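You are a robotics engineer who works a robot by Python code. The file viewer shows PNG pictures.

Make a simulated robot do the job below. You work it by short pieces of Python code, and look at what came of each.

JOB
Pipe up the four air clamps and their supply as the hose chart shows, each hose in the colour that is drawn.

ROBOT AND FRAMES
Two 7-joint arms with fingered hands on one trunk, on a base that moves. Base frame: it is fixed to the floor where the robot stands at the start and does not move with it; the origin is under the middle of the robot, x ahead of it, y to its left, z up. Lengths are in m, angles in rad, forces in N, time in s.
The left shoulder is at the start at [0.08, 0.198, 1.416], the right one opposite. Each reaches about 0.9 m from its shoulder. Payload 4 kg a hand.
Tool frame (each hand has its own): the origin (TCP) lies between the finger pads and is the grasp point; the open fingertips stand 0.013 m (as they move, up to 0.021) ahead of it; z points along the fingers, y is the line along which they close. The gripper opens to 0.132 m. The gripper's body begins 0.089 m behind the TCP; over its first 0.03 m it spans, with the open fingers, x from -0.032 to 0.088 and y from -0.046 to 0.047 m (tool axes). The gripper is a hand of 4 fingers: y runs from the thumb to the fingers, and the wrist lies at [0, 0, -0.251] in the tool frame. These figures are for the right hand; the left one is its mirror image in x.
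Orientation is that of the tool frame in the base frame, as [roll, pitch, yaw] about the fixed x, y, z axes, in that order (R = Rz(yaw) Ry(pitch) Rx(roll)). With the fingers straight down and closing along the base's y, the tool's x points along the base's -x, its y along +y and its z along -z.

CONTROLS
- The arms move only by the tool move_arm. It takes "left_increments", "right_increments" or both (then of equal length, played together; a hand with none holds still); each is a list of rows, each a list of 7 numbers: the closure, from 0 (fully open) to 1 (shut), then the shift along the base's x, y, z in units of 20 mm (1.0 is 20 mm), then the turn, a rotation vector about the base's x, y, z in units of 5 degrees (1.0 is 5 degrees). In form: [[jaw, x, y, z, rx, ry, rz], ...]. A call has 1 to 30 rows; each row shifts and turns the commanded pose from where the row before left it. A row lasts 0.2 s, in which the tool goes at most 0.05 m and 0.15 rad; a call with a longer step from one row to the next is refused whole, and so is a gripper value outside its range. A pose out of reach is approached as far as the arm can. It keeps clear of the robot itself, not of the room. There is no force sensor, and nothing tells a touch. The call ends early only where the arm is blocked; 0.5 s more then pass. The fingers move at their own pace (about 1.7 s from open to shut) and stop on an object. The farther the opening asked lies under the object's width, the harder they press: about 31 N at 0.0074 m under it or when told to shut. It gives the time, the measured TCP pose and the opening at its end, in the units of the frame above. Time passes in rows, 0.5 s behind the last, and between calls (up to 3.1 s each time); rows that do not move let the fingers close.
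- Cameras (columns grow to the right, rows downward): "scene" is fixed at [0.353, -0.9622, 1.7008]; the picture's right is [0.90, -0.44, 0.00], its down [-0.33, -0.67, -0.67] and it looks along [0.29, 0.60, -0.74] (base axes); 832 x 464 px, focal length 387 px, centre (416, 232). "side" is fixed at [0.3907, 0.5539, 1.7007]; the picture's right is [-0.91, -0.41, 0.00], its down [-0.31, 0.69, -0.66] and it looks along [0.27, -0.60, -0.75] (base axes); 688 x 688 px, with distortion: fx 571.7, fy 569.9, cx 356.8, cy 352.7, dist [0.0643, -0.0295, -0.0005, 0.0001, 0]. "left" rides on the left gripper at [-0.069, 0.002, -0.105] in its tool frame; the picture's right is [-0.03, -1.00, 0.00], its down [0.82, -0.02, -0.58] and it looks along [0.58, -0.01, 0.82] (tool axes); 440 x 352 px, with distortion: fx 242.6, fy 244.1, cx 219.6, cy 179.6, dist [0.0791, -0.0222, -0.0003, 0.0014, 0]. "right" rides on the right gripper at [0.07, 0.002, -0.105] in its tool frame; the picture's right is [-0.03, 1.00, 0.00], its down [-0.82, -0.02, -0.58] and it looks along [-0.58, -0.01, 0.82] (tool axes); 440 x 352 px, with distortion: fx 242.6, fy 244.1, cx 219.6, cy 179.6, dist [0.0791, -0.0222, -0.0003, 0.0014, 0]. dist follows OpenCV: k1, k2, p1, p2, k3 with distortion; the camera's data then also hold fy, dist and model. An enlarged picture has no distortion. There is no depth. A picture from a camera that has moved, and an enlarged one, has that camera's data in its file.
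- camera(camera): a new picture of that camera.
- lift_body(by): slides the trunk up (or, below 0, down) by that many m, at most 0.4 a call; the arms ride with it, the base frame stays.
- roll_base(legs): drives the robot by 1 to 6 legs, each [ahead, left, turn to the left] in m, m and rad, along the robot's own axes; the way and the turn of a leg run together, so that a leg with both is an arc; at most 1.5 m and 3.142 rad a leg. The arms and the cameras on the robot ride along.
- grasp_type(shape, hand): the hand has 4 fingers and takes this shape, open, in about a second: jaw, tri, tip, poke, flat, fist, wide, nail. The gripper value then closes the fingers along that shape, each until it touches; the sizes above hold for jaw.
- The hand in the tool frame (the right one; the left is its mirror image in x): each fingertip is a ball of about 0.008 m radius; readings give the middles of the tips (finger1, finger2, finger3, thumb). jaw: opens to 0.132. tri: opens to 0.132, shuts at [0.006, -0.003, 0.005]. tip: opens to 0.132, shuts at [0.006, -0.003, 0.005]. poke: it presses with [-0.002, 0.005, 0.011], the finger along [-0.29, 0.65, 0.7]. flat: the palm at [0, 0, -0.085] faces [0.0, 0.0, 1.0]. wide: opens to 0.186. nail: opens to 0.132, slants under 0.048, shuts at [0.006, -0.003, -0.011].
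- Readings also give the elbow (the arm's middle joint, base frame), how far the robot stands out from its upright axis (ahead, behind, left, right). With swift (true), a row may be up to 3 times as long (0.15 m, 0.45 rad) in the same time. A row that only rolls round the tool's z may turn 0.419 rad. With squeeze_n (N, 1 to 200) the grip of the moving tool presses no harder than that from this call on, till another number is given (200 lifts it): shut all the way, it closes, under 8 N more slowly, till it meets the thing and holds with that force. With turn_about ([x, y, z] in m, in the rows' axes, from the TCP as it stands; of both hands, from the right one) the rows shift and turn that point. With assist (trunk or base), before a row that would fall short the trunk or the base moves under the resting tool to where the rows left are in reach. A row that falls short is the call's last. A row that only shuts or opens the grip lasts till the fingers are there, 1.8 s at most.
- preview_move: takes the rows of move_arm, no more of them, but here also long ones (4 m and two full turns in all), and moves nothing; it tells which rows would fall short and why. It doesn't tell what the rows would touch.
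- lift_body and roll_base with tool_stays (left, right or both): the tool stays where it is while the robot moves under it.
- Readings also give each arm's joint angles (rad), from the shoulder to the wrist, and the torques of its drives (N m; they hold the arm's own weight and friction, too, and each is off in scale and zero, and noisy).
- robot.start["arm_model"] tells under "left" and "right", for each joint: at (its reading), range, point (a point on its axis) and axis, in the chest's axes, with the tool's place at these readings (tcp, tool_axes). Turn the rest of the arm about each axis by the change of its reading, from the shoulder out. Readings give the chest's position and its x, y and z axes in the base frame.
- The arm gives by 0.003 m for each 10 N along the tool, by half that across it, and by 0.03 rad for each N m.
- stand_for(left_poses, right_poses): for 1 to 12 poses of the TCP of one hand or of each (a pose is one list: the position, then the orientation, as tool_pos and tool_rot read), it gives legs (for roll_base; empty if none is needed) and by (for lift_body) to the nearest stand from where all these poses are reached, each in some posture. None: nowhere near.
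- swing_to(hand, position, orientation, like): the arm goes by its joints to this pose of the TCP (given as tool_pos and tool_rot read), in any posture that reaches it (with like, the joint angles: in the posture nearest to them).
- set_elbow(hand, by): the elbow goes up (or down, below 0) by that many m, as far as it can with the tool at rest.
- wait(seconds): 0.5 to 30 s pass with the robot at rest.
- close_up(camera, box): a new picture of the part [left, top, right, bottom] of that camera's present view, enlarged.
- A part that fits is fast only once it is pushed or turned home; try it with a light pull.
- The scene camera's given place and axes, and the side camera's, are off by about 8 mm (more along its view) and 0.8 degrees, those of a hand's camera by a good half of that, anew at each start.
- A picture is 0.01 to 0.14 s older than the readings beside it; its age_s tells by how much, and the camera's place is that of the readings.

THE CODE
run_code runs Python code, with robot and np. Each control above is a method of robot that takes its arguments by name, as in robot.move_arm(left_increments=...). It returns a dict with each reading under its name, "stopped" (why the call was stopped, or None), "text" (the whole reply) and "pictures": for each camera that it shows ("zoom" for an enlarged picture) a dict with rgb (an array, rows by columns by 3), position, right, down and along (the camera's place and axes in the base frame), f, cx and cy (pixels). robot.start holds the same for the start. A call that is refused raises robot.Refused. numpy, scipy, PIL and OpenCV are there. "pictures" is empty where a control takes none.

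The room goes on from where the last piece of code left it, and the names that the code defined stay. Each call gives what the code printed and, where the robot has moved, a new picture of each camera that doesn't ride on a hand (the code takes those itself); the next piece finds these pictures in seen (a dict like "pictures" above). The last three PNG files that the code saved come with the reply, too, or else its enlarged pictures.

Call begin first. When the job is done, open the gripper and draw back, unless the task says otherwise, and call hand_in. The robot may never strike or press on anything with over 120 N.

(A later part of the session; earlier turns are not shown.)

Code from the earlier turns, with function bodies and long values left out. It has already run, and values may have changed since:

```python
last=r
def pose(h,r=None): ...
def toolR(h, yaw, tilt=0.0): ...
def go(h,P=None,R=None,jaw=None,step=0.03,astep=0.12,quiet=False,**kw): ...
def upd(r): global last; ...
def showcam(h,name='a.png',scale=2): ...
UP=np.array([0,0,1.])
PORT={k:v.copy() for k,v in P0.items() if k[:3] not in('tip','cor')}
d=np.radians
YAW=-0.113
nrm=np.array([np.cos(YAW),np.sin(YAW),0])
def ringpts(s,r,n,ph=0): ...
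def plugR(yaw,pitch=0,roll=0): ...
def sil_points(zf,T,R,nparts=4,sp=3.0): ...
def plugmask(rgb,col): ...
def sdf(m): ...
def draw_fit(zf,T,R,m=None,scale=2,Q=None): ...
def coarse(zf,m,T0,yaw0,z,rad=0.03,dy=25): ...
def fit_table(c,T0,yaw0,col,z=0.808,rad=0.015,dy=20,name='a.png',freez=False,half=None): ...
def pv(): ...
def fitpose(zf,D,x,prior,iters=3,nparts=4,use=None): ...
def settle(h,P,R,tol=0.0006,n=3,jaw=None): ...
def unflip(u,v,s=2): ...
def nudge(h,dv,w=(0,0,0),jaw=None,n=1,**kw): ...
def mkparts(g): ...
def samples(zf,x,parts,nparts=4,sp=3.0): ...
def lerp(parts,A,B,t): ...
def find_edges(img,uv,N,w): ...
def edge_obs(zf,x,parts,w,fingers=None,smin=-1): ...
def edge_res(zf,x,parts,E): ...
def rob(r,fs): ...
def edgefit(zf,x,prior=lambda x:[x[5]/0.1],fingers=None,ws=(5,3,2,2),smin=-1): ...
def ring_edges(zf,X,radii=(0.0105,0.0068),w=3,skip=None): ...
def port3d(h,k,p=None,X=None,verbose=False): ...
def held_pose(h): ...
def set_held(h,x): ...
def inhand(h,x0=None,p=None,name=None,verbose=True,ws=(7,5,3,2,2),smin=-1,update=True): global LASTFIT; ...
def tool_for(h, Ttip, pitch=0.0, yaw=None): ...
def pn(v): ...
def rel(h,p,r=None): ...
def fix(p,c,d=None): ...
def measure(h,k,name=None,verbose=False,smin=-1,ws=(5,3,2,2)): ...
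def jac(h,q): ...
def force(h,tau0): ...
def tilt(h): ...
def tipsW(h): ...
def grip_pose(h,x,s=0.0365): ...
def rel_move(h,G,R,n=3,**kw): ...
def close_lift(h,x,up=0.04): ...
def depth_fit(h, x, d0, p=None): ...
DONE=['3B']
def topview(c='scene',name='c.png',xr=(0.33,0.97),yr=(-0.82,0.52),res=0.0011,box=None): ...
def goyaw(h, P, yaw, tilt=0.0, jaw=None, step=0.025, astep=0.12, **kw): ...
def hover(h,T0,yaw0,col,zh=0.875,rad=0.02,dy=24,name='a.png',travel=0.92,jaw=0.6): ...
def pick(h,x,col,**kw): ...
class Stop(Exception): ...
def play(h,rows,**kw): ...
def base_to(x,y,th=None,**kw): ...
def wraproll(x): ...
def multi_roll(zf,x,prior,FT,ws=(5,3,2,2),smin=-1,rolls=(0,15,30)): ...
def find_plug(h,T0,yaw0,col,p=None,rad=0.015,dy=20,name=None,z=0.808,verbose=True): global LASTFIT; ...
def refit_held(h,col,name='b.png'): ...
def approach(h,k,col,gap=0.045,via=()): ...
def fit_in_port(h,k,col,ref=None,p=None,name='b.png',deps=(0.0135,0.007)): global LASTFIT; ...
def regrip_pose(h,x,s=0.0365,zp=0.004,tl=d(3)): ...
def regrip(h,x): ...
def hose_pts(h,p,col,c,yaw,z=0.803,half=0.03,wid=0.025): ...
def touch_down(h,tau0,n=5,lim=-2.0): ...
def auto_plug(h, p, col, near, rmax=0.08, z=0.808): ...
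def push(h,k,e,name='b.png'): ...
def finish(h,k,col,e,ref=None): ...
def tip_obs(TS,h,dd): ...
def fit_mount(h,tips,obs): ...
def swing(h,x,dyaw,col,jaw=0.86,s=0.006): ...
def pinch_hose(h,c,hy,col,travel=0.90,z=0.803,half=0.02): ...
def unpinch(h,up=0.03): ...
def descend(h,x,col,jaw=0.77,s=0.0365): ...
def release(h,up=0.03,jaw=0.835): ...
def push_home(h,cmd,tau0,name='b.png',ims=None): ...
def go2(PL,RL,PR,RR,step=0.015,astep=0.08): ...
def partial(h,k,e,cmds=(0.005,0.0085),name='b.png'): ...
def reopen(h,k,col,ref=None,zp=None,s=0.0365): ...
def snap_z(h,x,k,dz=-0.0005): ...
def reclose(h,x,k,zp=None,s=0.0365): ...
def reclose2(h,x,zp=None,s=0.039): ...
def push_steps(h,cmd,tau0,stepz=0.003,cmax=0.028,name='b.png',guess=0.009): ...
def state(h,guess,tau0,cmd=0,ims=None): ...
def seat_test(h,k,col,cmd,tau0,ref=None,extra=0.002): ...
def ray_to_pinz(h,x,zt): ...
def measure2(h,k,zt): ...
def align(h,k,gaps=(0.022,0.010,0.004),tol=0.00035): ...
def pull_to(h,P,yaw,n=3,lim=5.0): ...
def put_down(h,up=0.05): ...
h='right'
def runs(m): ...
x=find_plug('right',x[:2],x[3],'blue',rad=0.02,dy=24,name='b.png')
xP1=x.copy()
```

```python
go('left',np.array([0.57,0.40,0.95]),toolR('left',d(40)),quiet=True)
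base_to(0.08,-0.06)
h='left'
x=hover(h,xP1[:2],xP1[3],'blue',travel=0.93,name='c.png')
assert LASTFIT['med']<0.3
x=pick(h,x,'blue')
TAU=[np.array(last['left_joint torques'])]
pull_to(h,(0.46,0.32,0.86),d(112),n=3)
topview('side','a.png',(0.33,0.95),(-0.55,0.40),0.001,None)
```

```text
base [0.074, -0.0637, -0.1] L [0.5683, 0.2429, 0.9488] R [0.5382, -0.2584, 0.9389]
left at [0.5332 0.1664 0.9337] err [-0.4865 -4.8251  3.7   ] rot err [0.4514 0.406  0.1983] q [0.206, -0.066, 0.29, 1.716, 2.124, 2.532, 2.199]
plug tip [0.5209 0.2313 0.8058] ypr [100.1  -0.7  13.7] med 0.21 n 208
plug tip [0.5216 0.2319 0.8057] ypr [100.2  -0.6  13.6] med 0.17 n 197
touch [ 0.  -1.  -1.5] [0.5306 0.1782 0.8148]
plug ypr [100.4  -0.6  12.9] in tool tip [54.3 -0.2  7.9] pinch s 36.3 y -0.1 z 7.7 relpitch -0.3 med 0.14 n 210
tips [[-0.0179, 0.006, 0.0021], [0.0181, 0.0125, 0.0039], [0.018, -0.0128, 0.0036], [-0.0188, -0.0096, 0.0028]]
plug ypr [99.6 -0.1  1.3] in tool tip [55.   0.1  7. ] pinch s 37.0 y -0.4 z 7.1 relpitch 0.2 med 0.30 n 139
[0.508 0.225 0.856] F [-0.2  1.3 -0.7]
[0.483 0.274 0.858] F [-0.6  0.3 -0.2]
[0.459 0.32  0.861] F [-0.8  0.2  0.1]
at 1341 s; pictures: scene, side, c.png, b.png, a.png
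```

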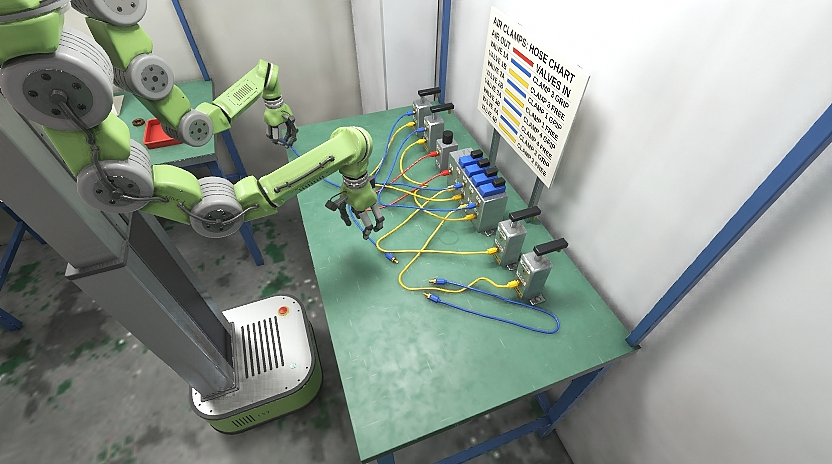

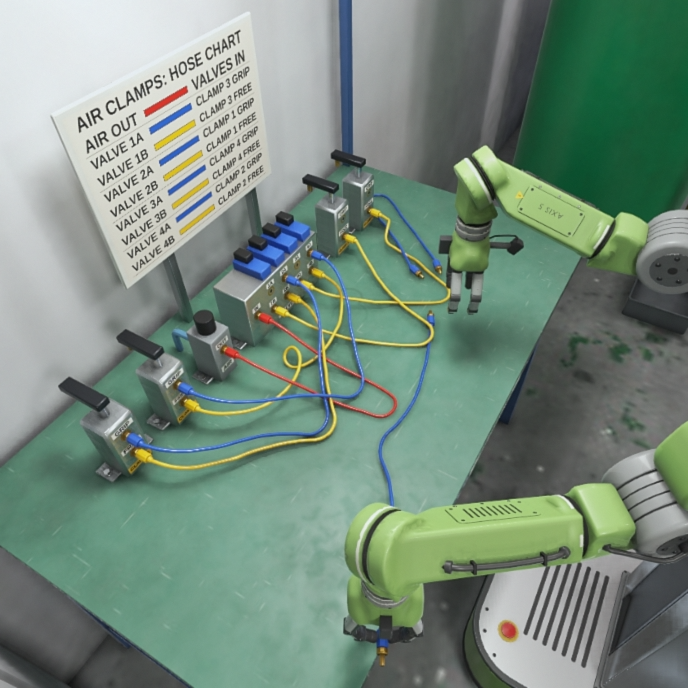

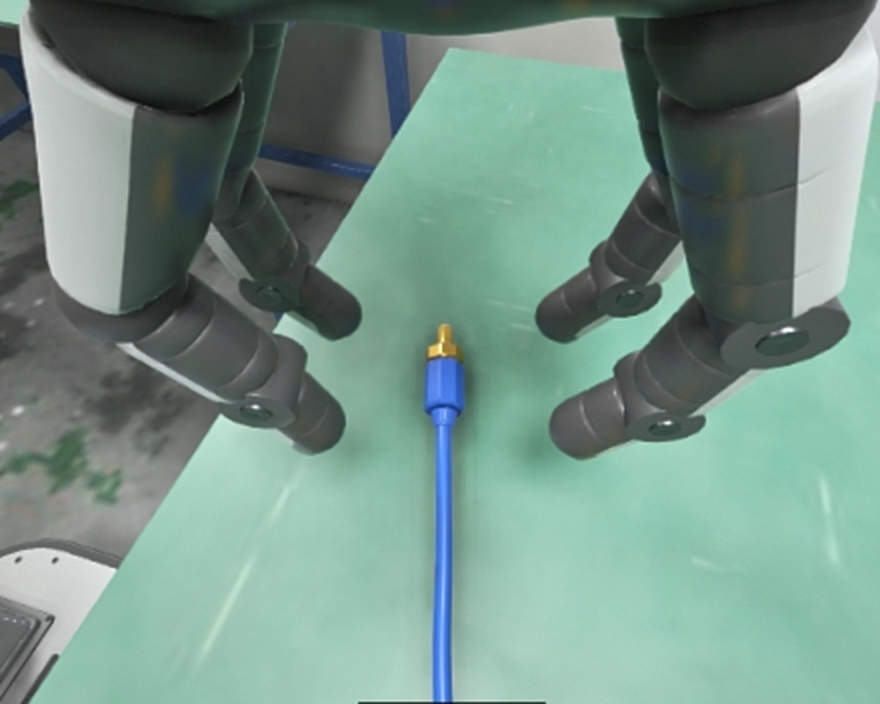

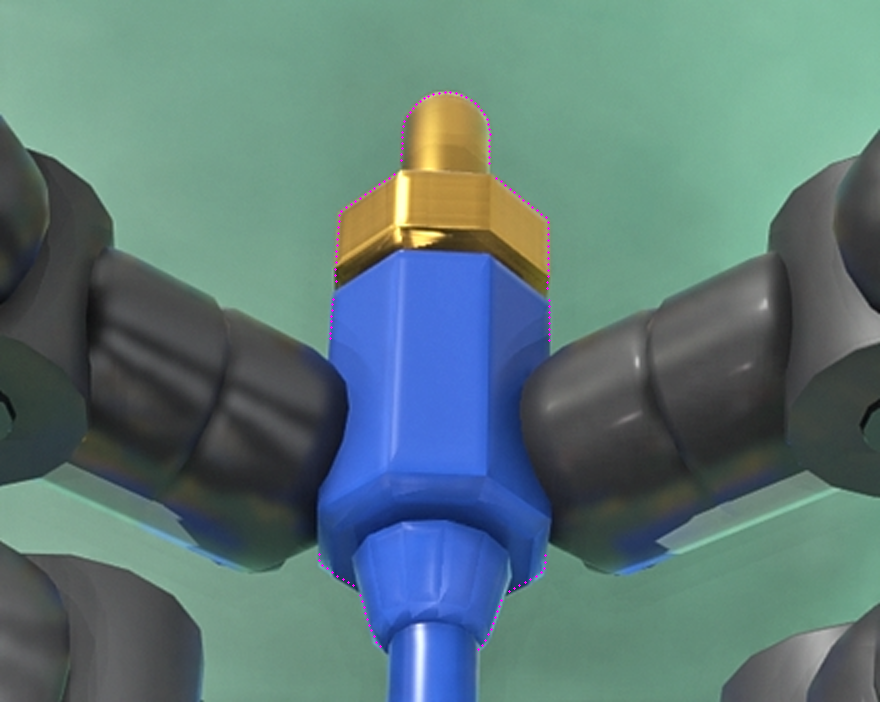

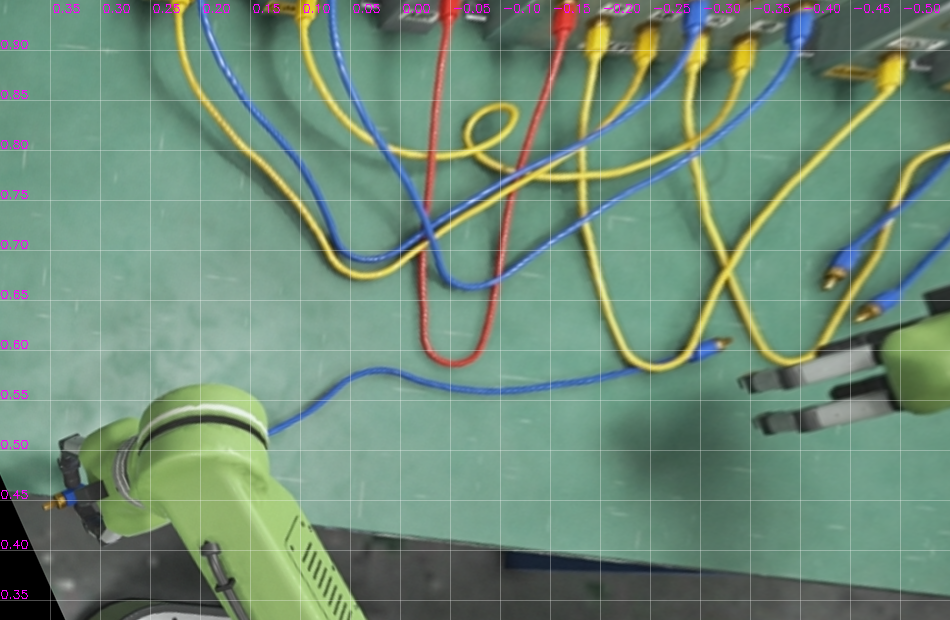

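```python
pull_to(h,(0.43,0.46,0.86),d(105),n=3)
topview('side','a.png',(0.33,0.95),(-0.55,0.40),0.001,None)
```

```text
[0.45  0.368 0.86 ] F [-0.8 -0.   1.5]
[0.44  0.413 0.86 ] F [0.3 0.3 1. ]
[0.43  0.459 0.86 ] F [-0.5 -0.   3.3]
at 1346 s; pictures: scene, side, a.png
```

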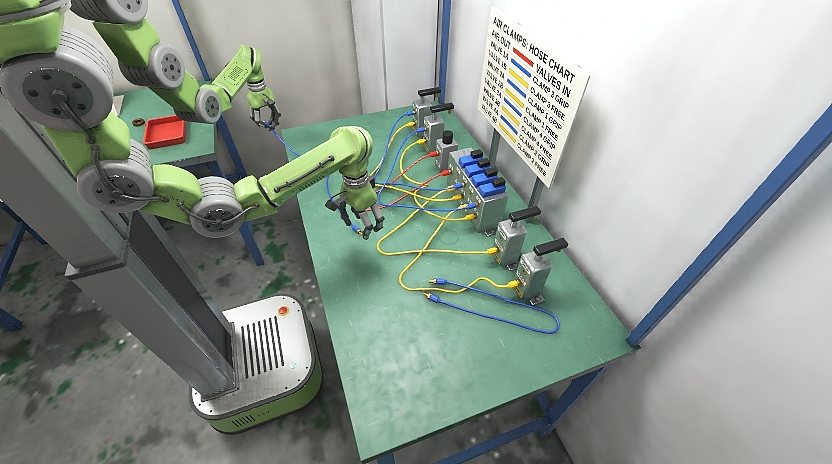

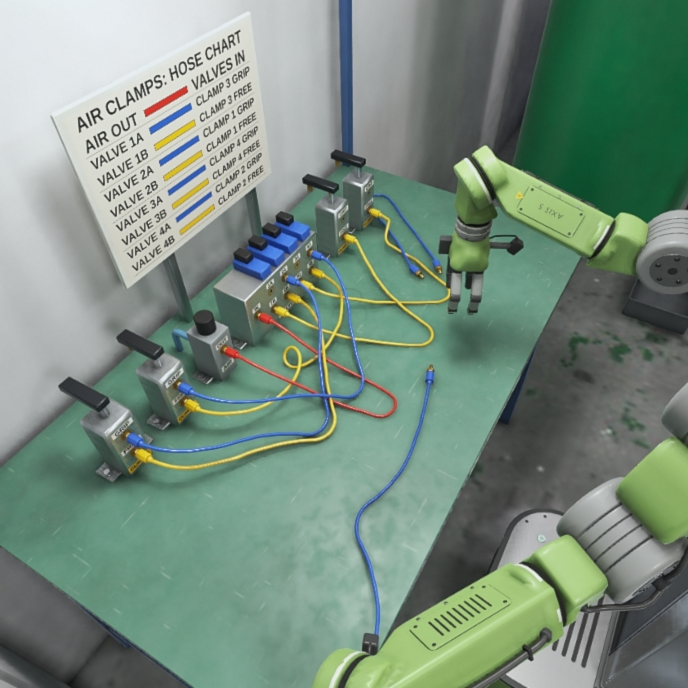

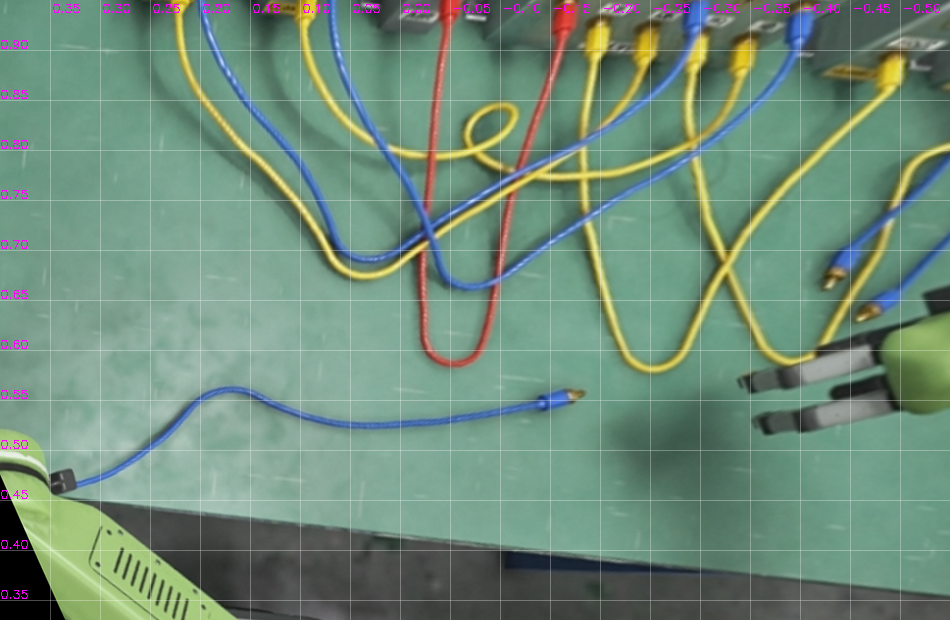

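```python
h='right'
x=hover(h,(0.556,-0.185),d(-78),'blue',travel=0.93,name='c.png');print(last['right_joint angles'])
assert LASTFIT['med']<0.3
x=pick(h,x,'blue')
go2(np.array([0.47,0.40,0.965]),toolR('left',d(85)),np.array([0.54,-0.14,0.965]),toolR('right',d(-70)))
go2(np.array([0.54,0.16,0.965]),toolR('left',d(50)),np.array([0.55,-0.30,0.965]),toolR('right',d(-55)))
```

```text
right at [ 0.5427 -0.1237  0.9343] err [-0.8253  2.6111  4.3   ] rot err [-0.4554 -0.0618 -0.0709] q [-0.438, 0.136, 0.29, 1.452, 2.227, 2.396, 2.365]
plug tip [ 0.5572 -0.181   0.807 ] ypr [-75.7  -1.3  44. ] med 0.12 n 211
[-0.426, 0.183, 0.147, 1.379, 2.426, 2.101, 2.541]
plug tip [ 0.556  -0.1817  0.807 ] ypr [-75.7  -1.1  -0.3] med 0.09 n 201
touch [ 0.6  0.3 -2.9] [ 0.543  -0.1267  0.8145]
plug ypr [-75.7  -1.   -0.1] in tool tip [-55.    0.1   7.4] pinch s 37.0 y 0.3 z 6.7 relpitch -1.0 med 0.08 n 211
tips [[0.0178, 0.0071, 0.0021], [-0.0181, 0.0111, 0.0027], [-0.0178, -0.0123, 0.0034], [0.0186, -0.0088, 0.0021]]
plug ypr [-75.3  -2.9   1.1] in tool tip [-54.8  -0.5   7.3] pinch s 36.9 y -0.7 z 5.4 relpitch -2.9 med 0.14 n 122
[0.4709 0.4013 0.9658] [ 0.5403 -0.1396  0.9631]
[0.5388 0.1604 0.9661] [ 0.5494 -0.2988  0.9662]
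at 1368 s; pictures: scene, side, c.png, b.png
```

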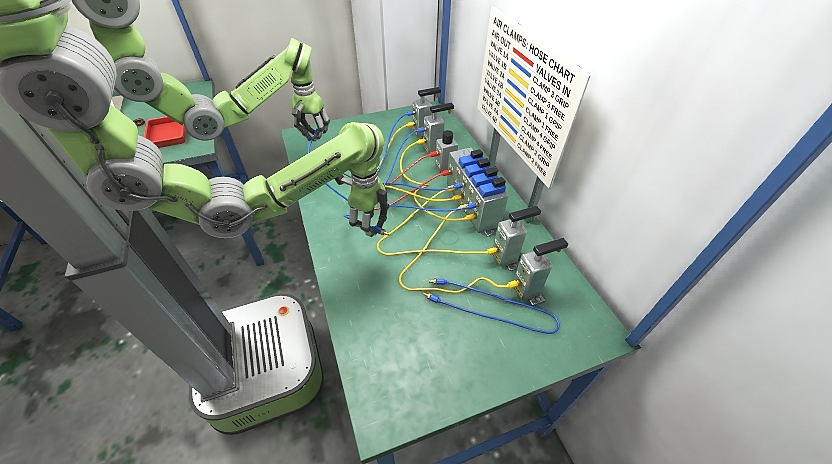

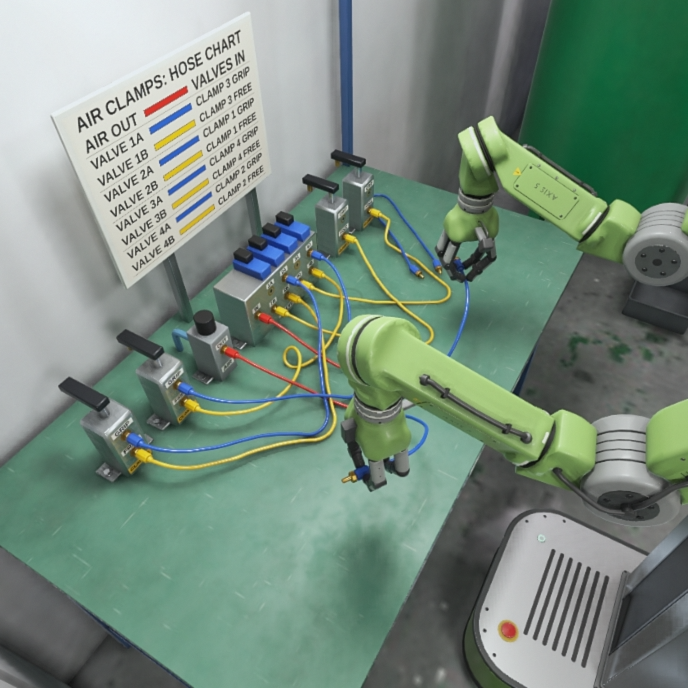

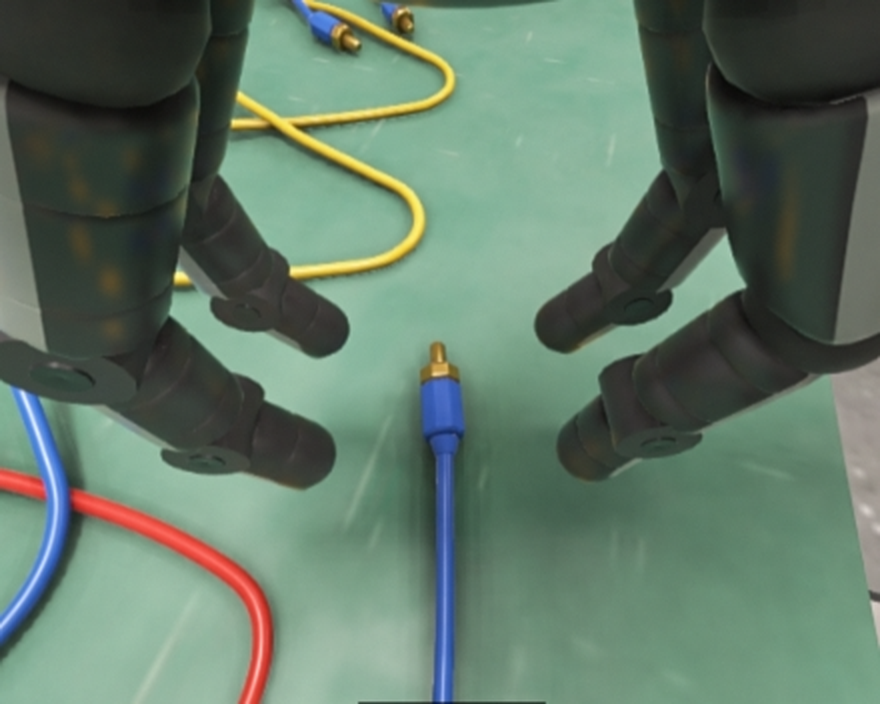

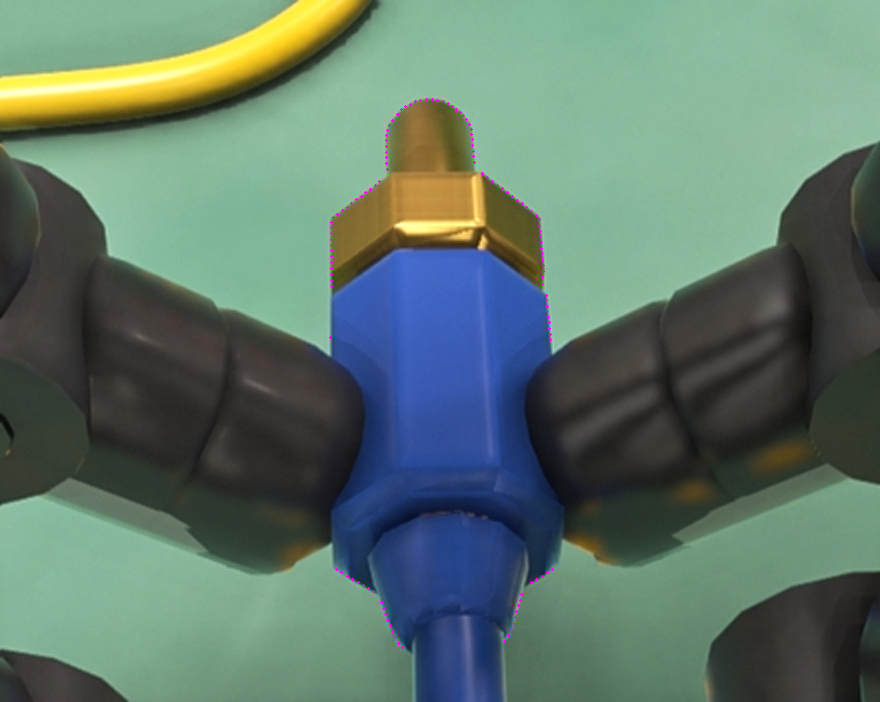

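```python
base_to(0.10,-0.24)
go2(np.array([0.58,-0.10,0.965]),toolR('left',d(10)),np.array([0.56,-0.45,0.965]),toolR('right',d(-25)),step=0.01,astep=0.05)
base_to(0.28,-0.26)
go2(np.array([0.78,-0.145,0.95]),toolR('left',YAW),np.array([0.755,-0.43,0.95]),toolR('right',YAW),step=0.01,astep=0.05)
x=refit_held('left','blue',name='c.png');x=refit_held('right','blue',name='b.png');showcam('left')
```

```text
base [0.1008, -0.2398, -0.099] L [0.563, -0.0195, 0.966] R [0.5736, -0.4773, 0.9656]
[ 0.5797 -0.0987  0.9667] [ 0.56   -0.4502  0.9681]
base [0.2794, -0.2619, -0.098] L [0.7584, -0.1186, 0.9659] R [0.7382, -0.4712, 0.9703]
[ 0.7795 -0.1464  0.9533] [ 0.7566 -0.4294  0.9512]
plug ypr [-6.3 -0.1  1.8] in tool tip [54.9 -0.2  6.8] pinch s 36.9 y -0.3 z 6.8 relpitch 0.0 med 0.29 n 137
plug ypr [-6.4 -2.9  1. ] in tool tip [-55.1  -0.5   7.7] pinch s 37.2 y -0.6 z 5.7 relpitch -3.0 med 0.28 n 122
at 1387 s; pictures: scene, side, c.png, b.png, a.png
```

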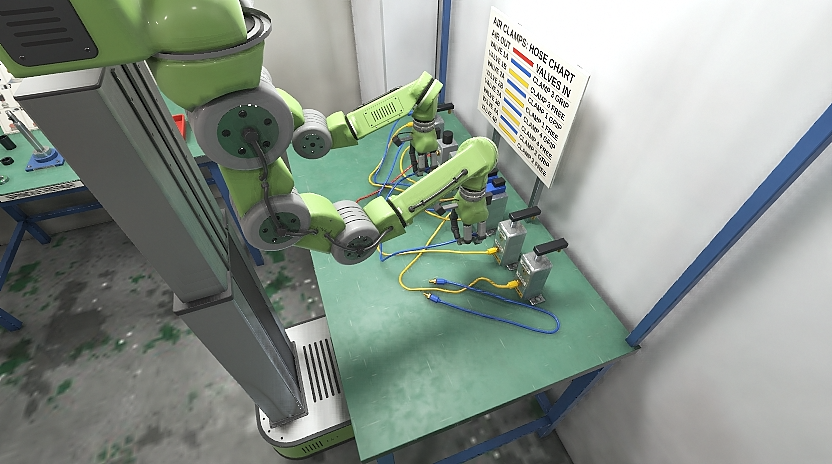

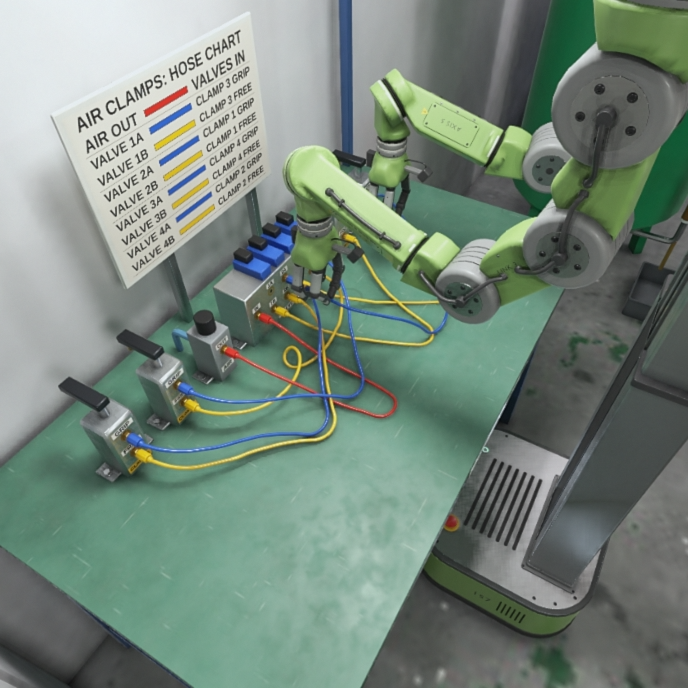

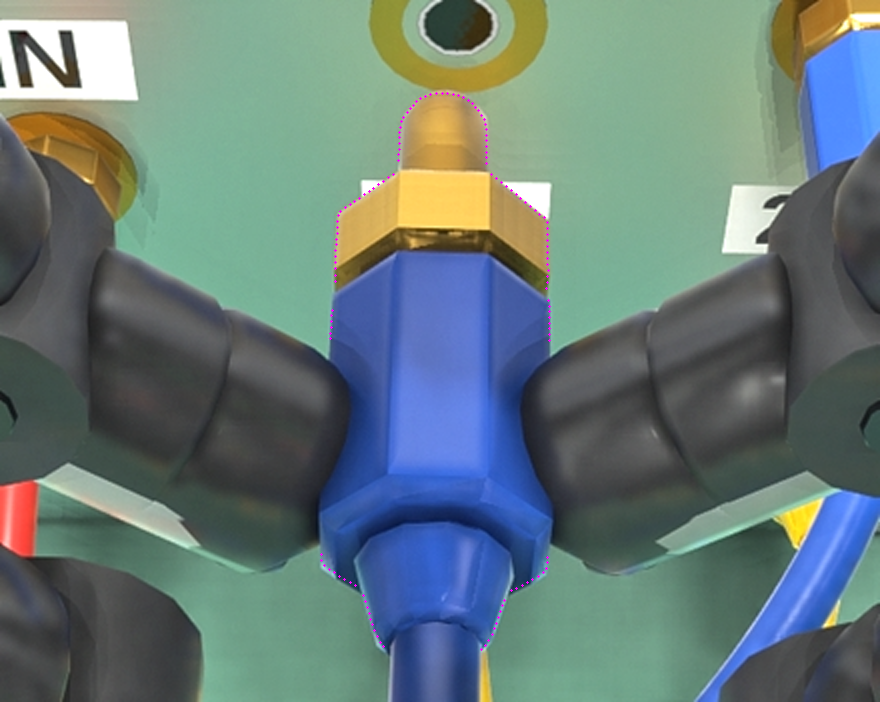

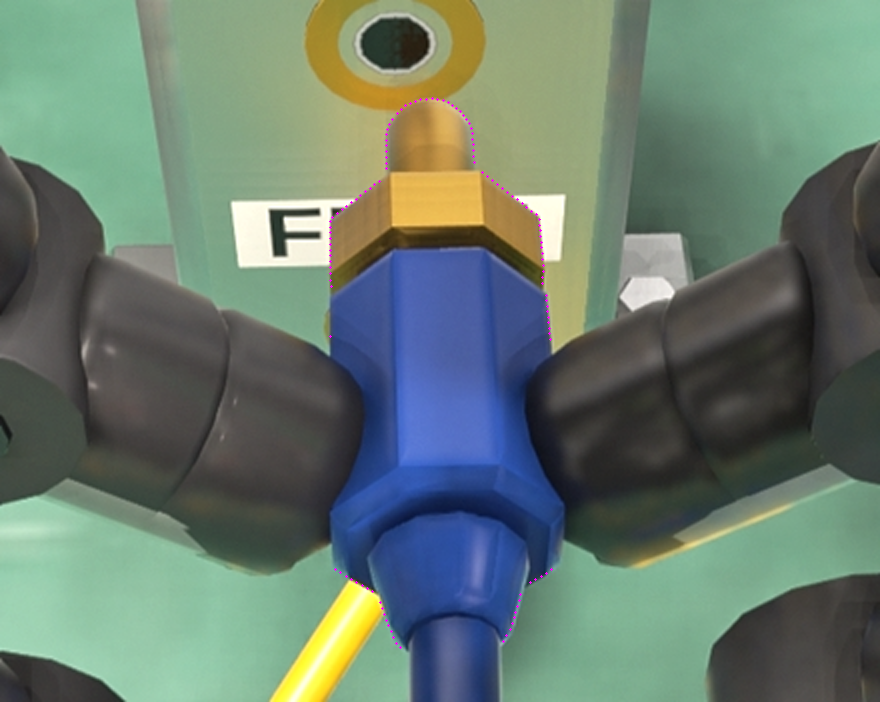

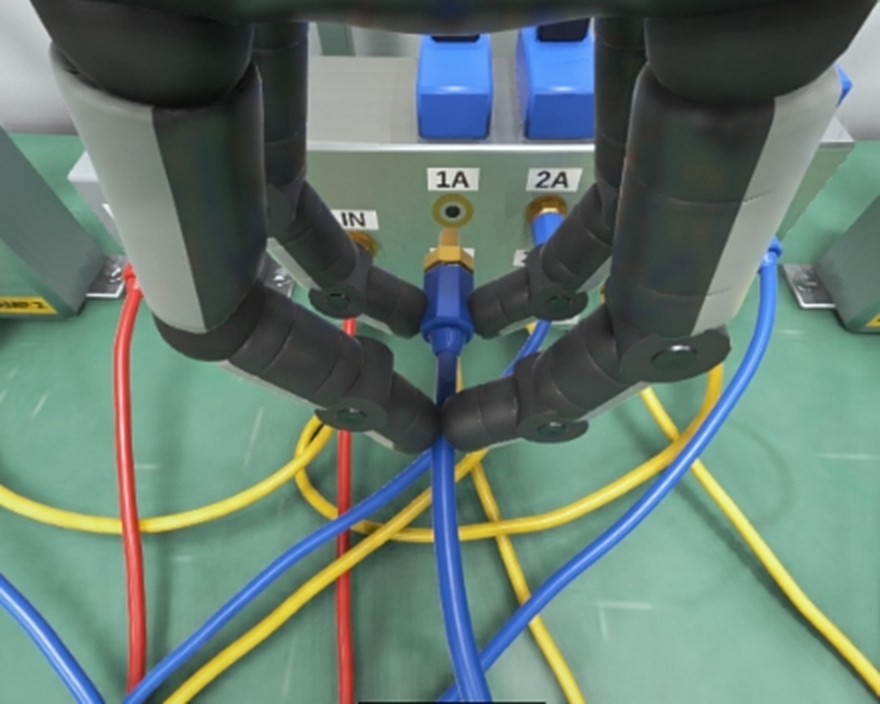

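```python
h='right'
x,X,e=approach(h,'C3G','blue');showcam(h)
```

```text
right at [ 0.7687 -0.4284  0.9017] err [-1.023   0.9242 -1.5877] rot err [-0.0071  0.235   0.1217] q [-0.188, 0.033, 0.403, 1.337, 2.393, 2.135, 1.037]
plug ypr [-6.4  1.8  3.6] in tool tip [-55.7  -0.5   7.2] pinch s 37.7 y -0.6 z 6.5 relpitch -1.0 med 0.39 n 128
C3G tip-port [-45.86   0.2   -1.56] yaw 0.1 pitch 1.8 | pinch s 37.7 y -0.6 z 6.5 med 0.37 n 127 | port [-0.06  0.59  0.4 ] [96, 96]
C3G tip-port [-23.38  -0.55   0.09] yaw 0.4 pitch -2.4 | pinch s 36.6 y -0.7 z 5.0 med 0.21 n 125 | port [-0.42  0.76  0.86] [96, 96]
C3G tip-port [-9.05 -0.03 -0.8 ] yaw -0.3 pitch 0.0 | pinch s 36.9 y -0.7 z 5.5 med 0.21 n 123 | port [0.86 0.7  0.84] [84, 94]
C3G tip-port [-3.78 -0.55  0.62] yaw -0.3 pitch 0.1 | pinch s 37.1 y -0.7 z 5.6 med 0.23 n 125 | port [-0.43  0.34  0.25] [81, 75]
C3G tip-port [-3.56 -0.07 -0.41] yaw -0.3 pitch 0.2 | pinch s 37.1 y -0.7 z 5.7 med 0.22 n 127 | port [ 0.16  1.14 -0.06] [82, 76]
C3G tip-port [-4.78 -0.22 -0.23] yaw -0.2 pitch 0.2 | pinch s 37.1 y -0.7 z 5.7 med 0.24 n 126 | port [0.26 0.58 1.47] [83, 77]
at 1396 s; pictures: scene, side, b.png, a.png
```

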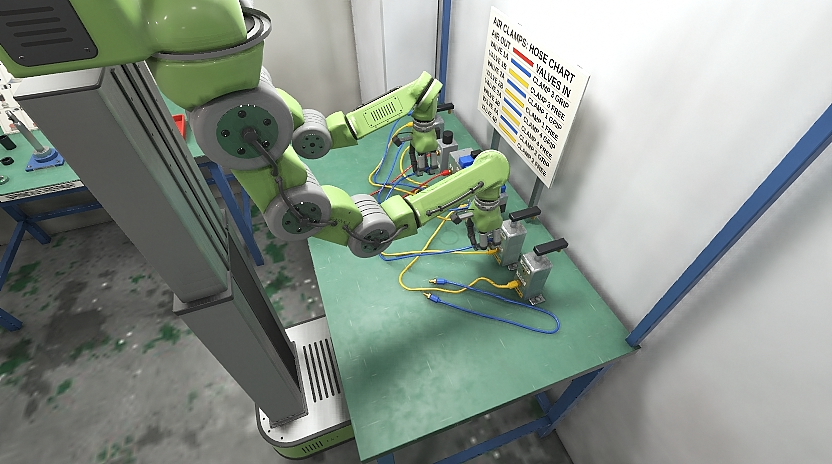

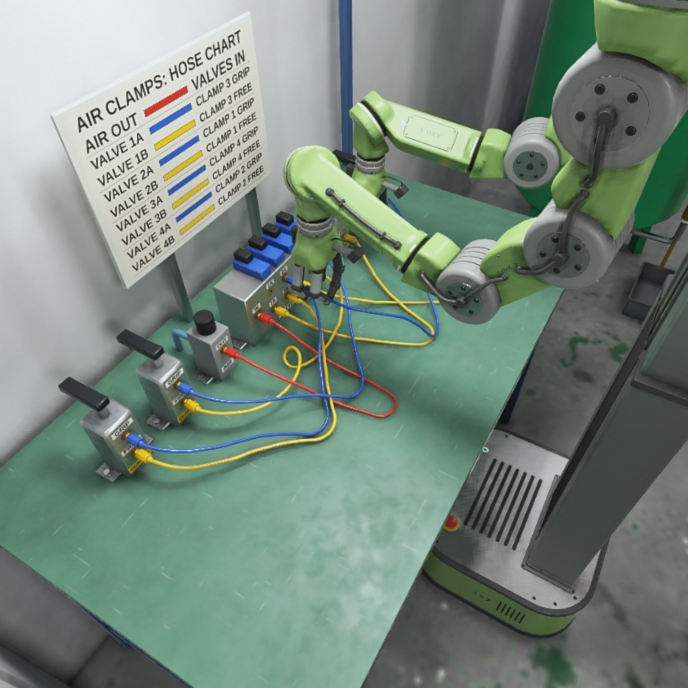

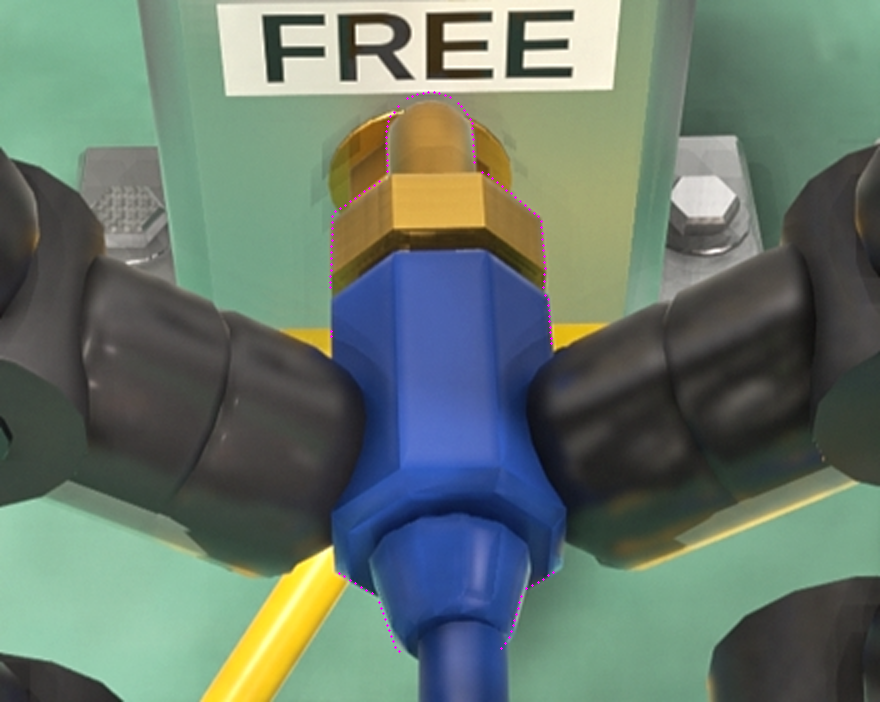

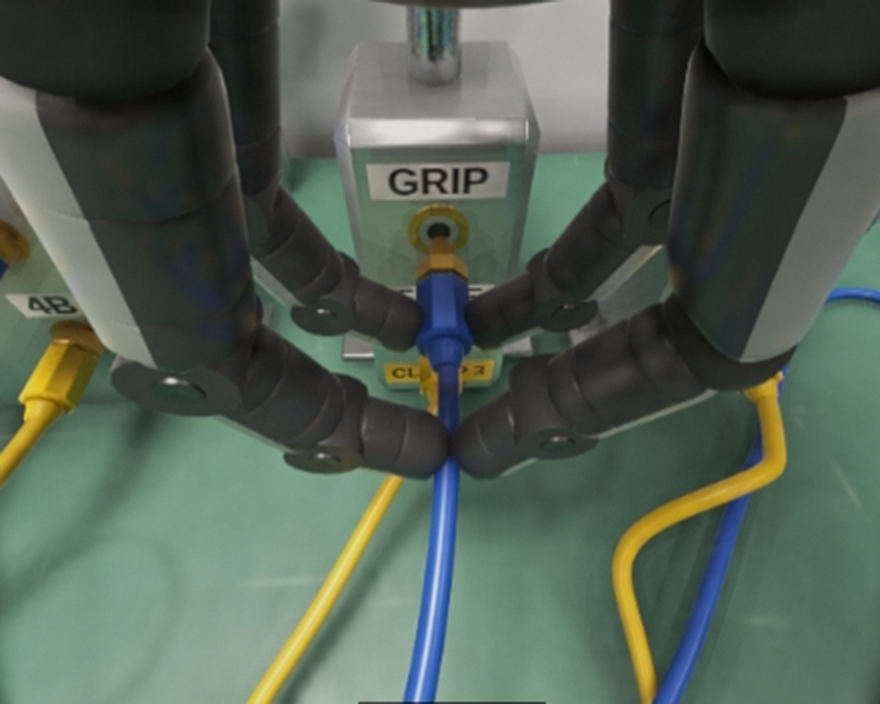

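```python
finish(h,'C3G','blue',e,ref=None);print(DONE)
```

```text
cmd 5.0 depth 2.81 (sc 0.30) F [ 3.2  0.8 -0. ] yaw -0.7 pitch -0.4 pinch s 36.9 z 5.3 med 0.21 n 92 
  cmd 16.5 depth 8.86 (sc 0.30) F [14.8  0.6 -0.4] yaw -0.8 pitch 0.9 pinch s 36.2 z 5.2 med 0.14 n 94 
  cmd 19.5 depth 13.03 (sc 0.30) F [14.1  1.1 -1.2] yaw -0.6 pitch 0.5 pinch s 36.0 z 5.0 med 0.18 n 94 
  cmd 9.4 depth 13.43 (sc 0.30) F [-6.7 -1.   2.2] yaw -0.1 pitch -1.3 pinch s 36.8 z 5.3 med 0.18 n 89 
C3G in port [12.77  0.95  1.55] yaw -0.0 pitch 3.1 roll 0.2 depth 14.49 sc 0.30 med 0.10 n 129
['3B', 'C4F', '1B', 'C3F', '4B', 'C2F', 'IN', 'OUT', 'C1F', '2B', 'C1G', '2A', 'C2G', '4A', 'C3G']
at 1409 s; pictures: scene, side, b.png, c.png, a.png
```

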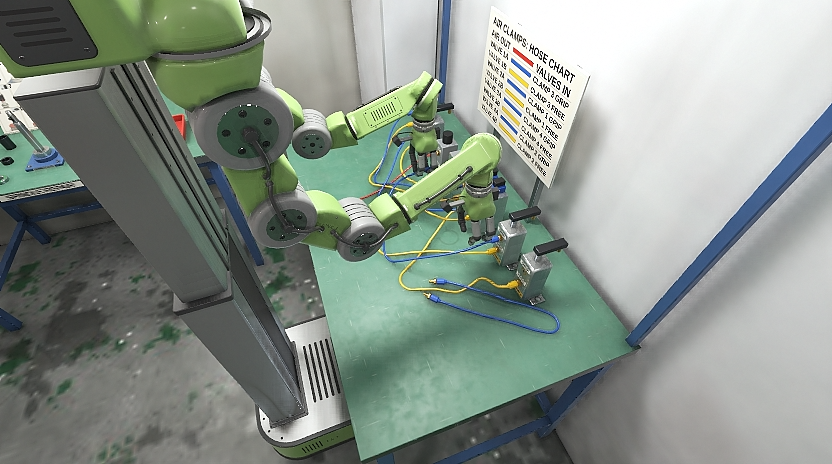

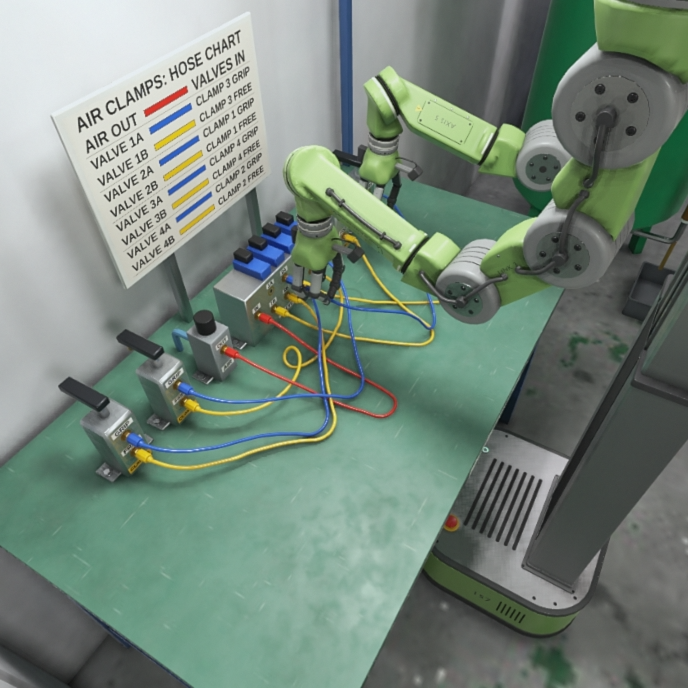

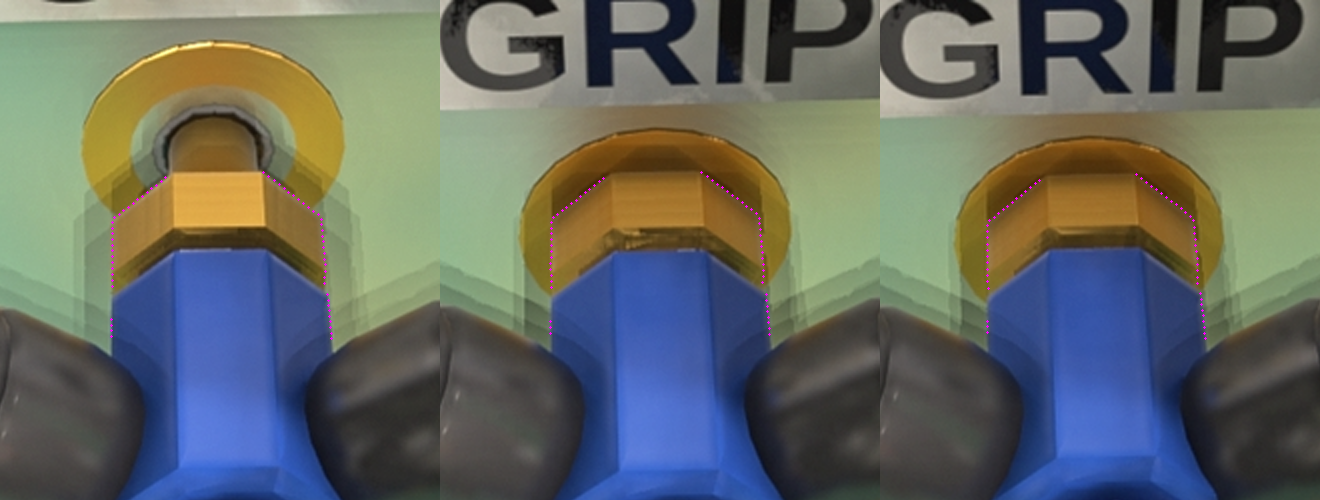

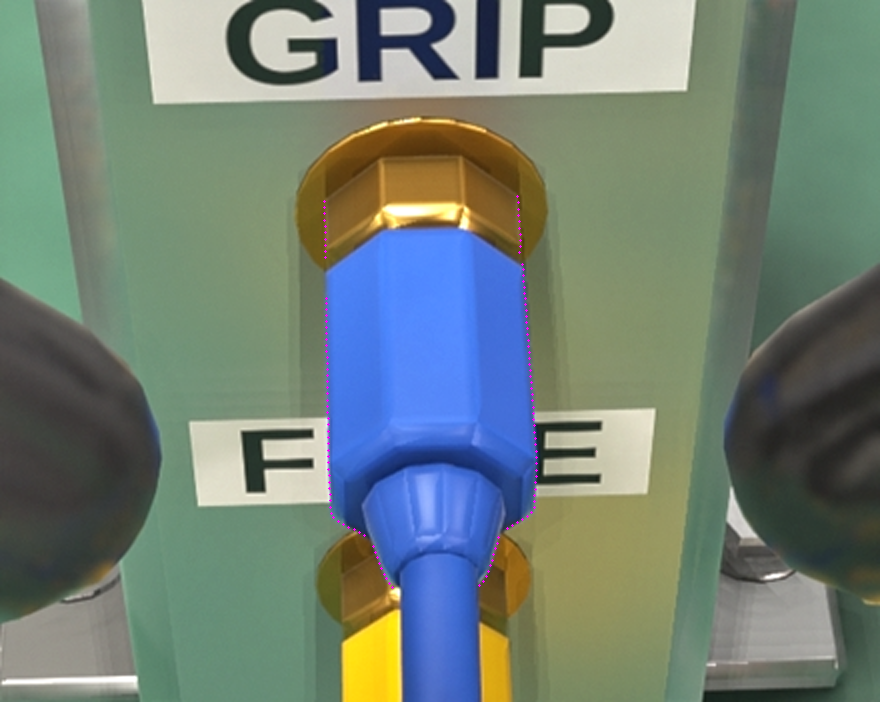

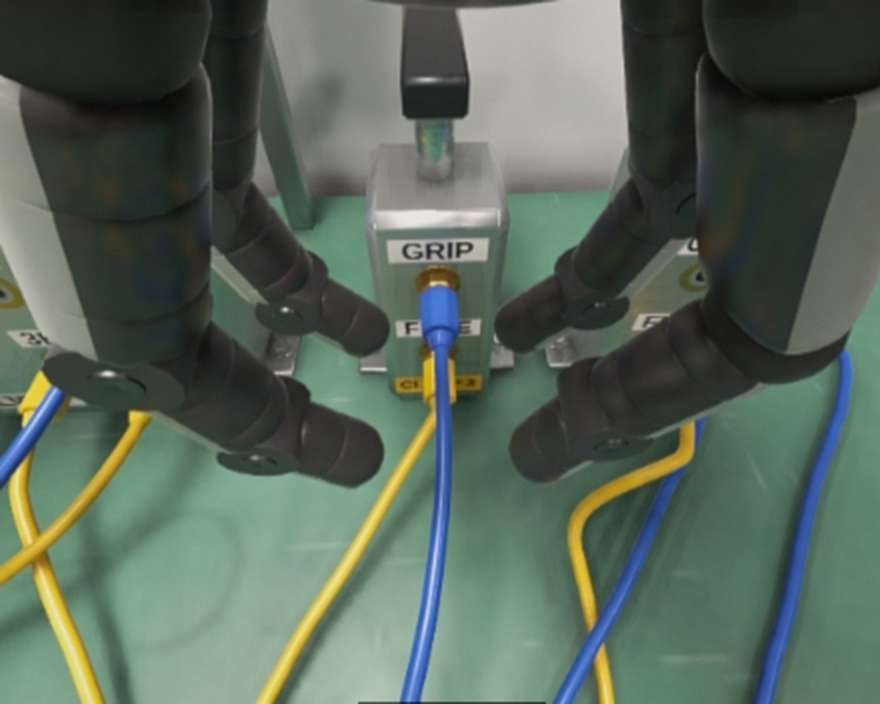

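```python
go('right',np.array([0.72,-0.47,0.965]),toolR('right',YAW),jaw=0.6,quiet=True)
h='left'
P1,R1=tool_for(h,PORT['1A']-0.04*nrm+0.015*UP);go(h,P1,R1,step=0.012,quiet=True);upd(robot.wait(seconds=0.5));tau0=np.array(last[h+'_joint torques'])
x,X,e=approach(h,'1A','blue',gap=0.032);showcam(h);print(force(h,tau0))
```

```text
left at [ 0.815  -0.1524  0.9076] err [-0.041  -0.8456  0.7585] rot err [ 0.3277  0.0458 -0.1523] q [-0.089, 0.164, 0.298, 1.312, 2.347, 2.217, 0.853]
plug ypr [-6.7  0.4  1.7] in tool tip [54.2 -0.2  6. ] pinch s 36.2 y -0.3 z 6.3 relpitch 0.5 med 0.19 n 141
1A tip-port [-33.75  -1.36   3.07] yaw -0.3 pitch 0.4 | pinch s 36.2 y -0.3 z 6.3 med 0.19 n 139 | port [ 1.21  0.43 -1.6 ] [96, 96]
1A tip-port [-22.22  -0.03  -0.07] yaw -0.2 pitch 0.5 | pinch s 36.2 y -0.3 z 6.4 med 0.17 n 139 | port [ 1.67  1.08 -1.16] [96, 96]
1A tip-port [-9.23  0.13 -0.26] yaw -0.3 pitch 0.9 | pinch s 36.7 y -0.2 z 7.0 med 0.29 n 139 | port [ 0.29  1.54 -2.  ] [84, 96]
1A tip-port [-3.85 -0.22  0.05] yaw -0.2 pitch 0.9 | pinch s 36.7 y -0.2 z 6.9 med 0.20 n 140 | port [-0.38  0.94 -2.76] [84, 76]
[-0.2618  0.2882  1.6288]
at 1418 s; pictures: scene, side, b.png, a.png
```

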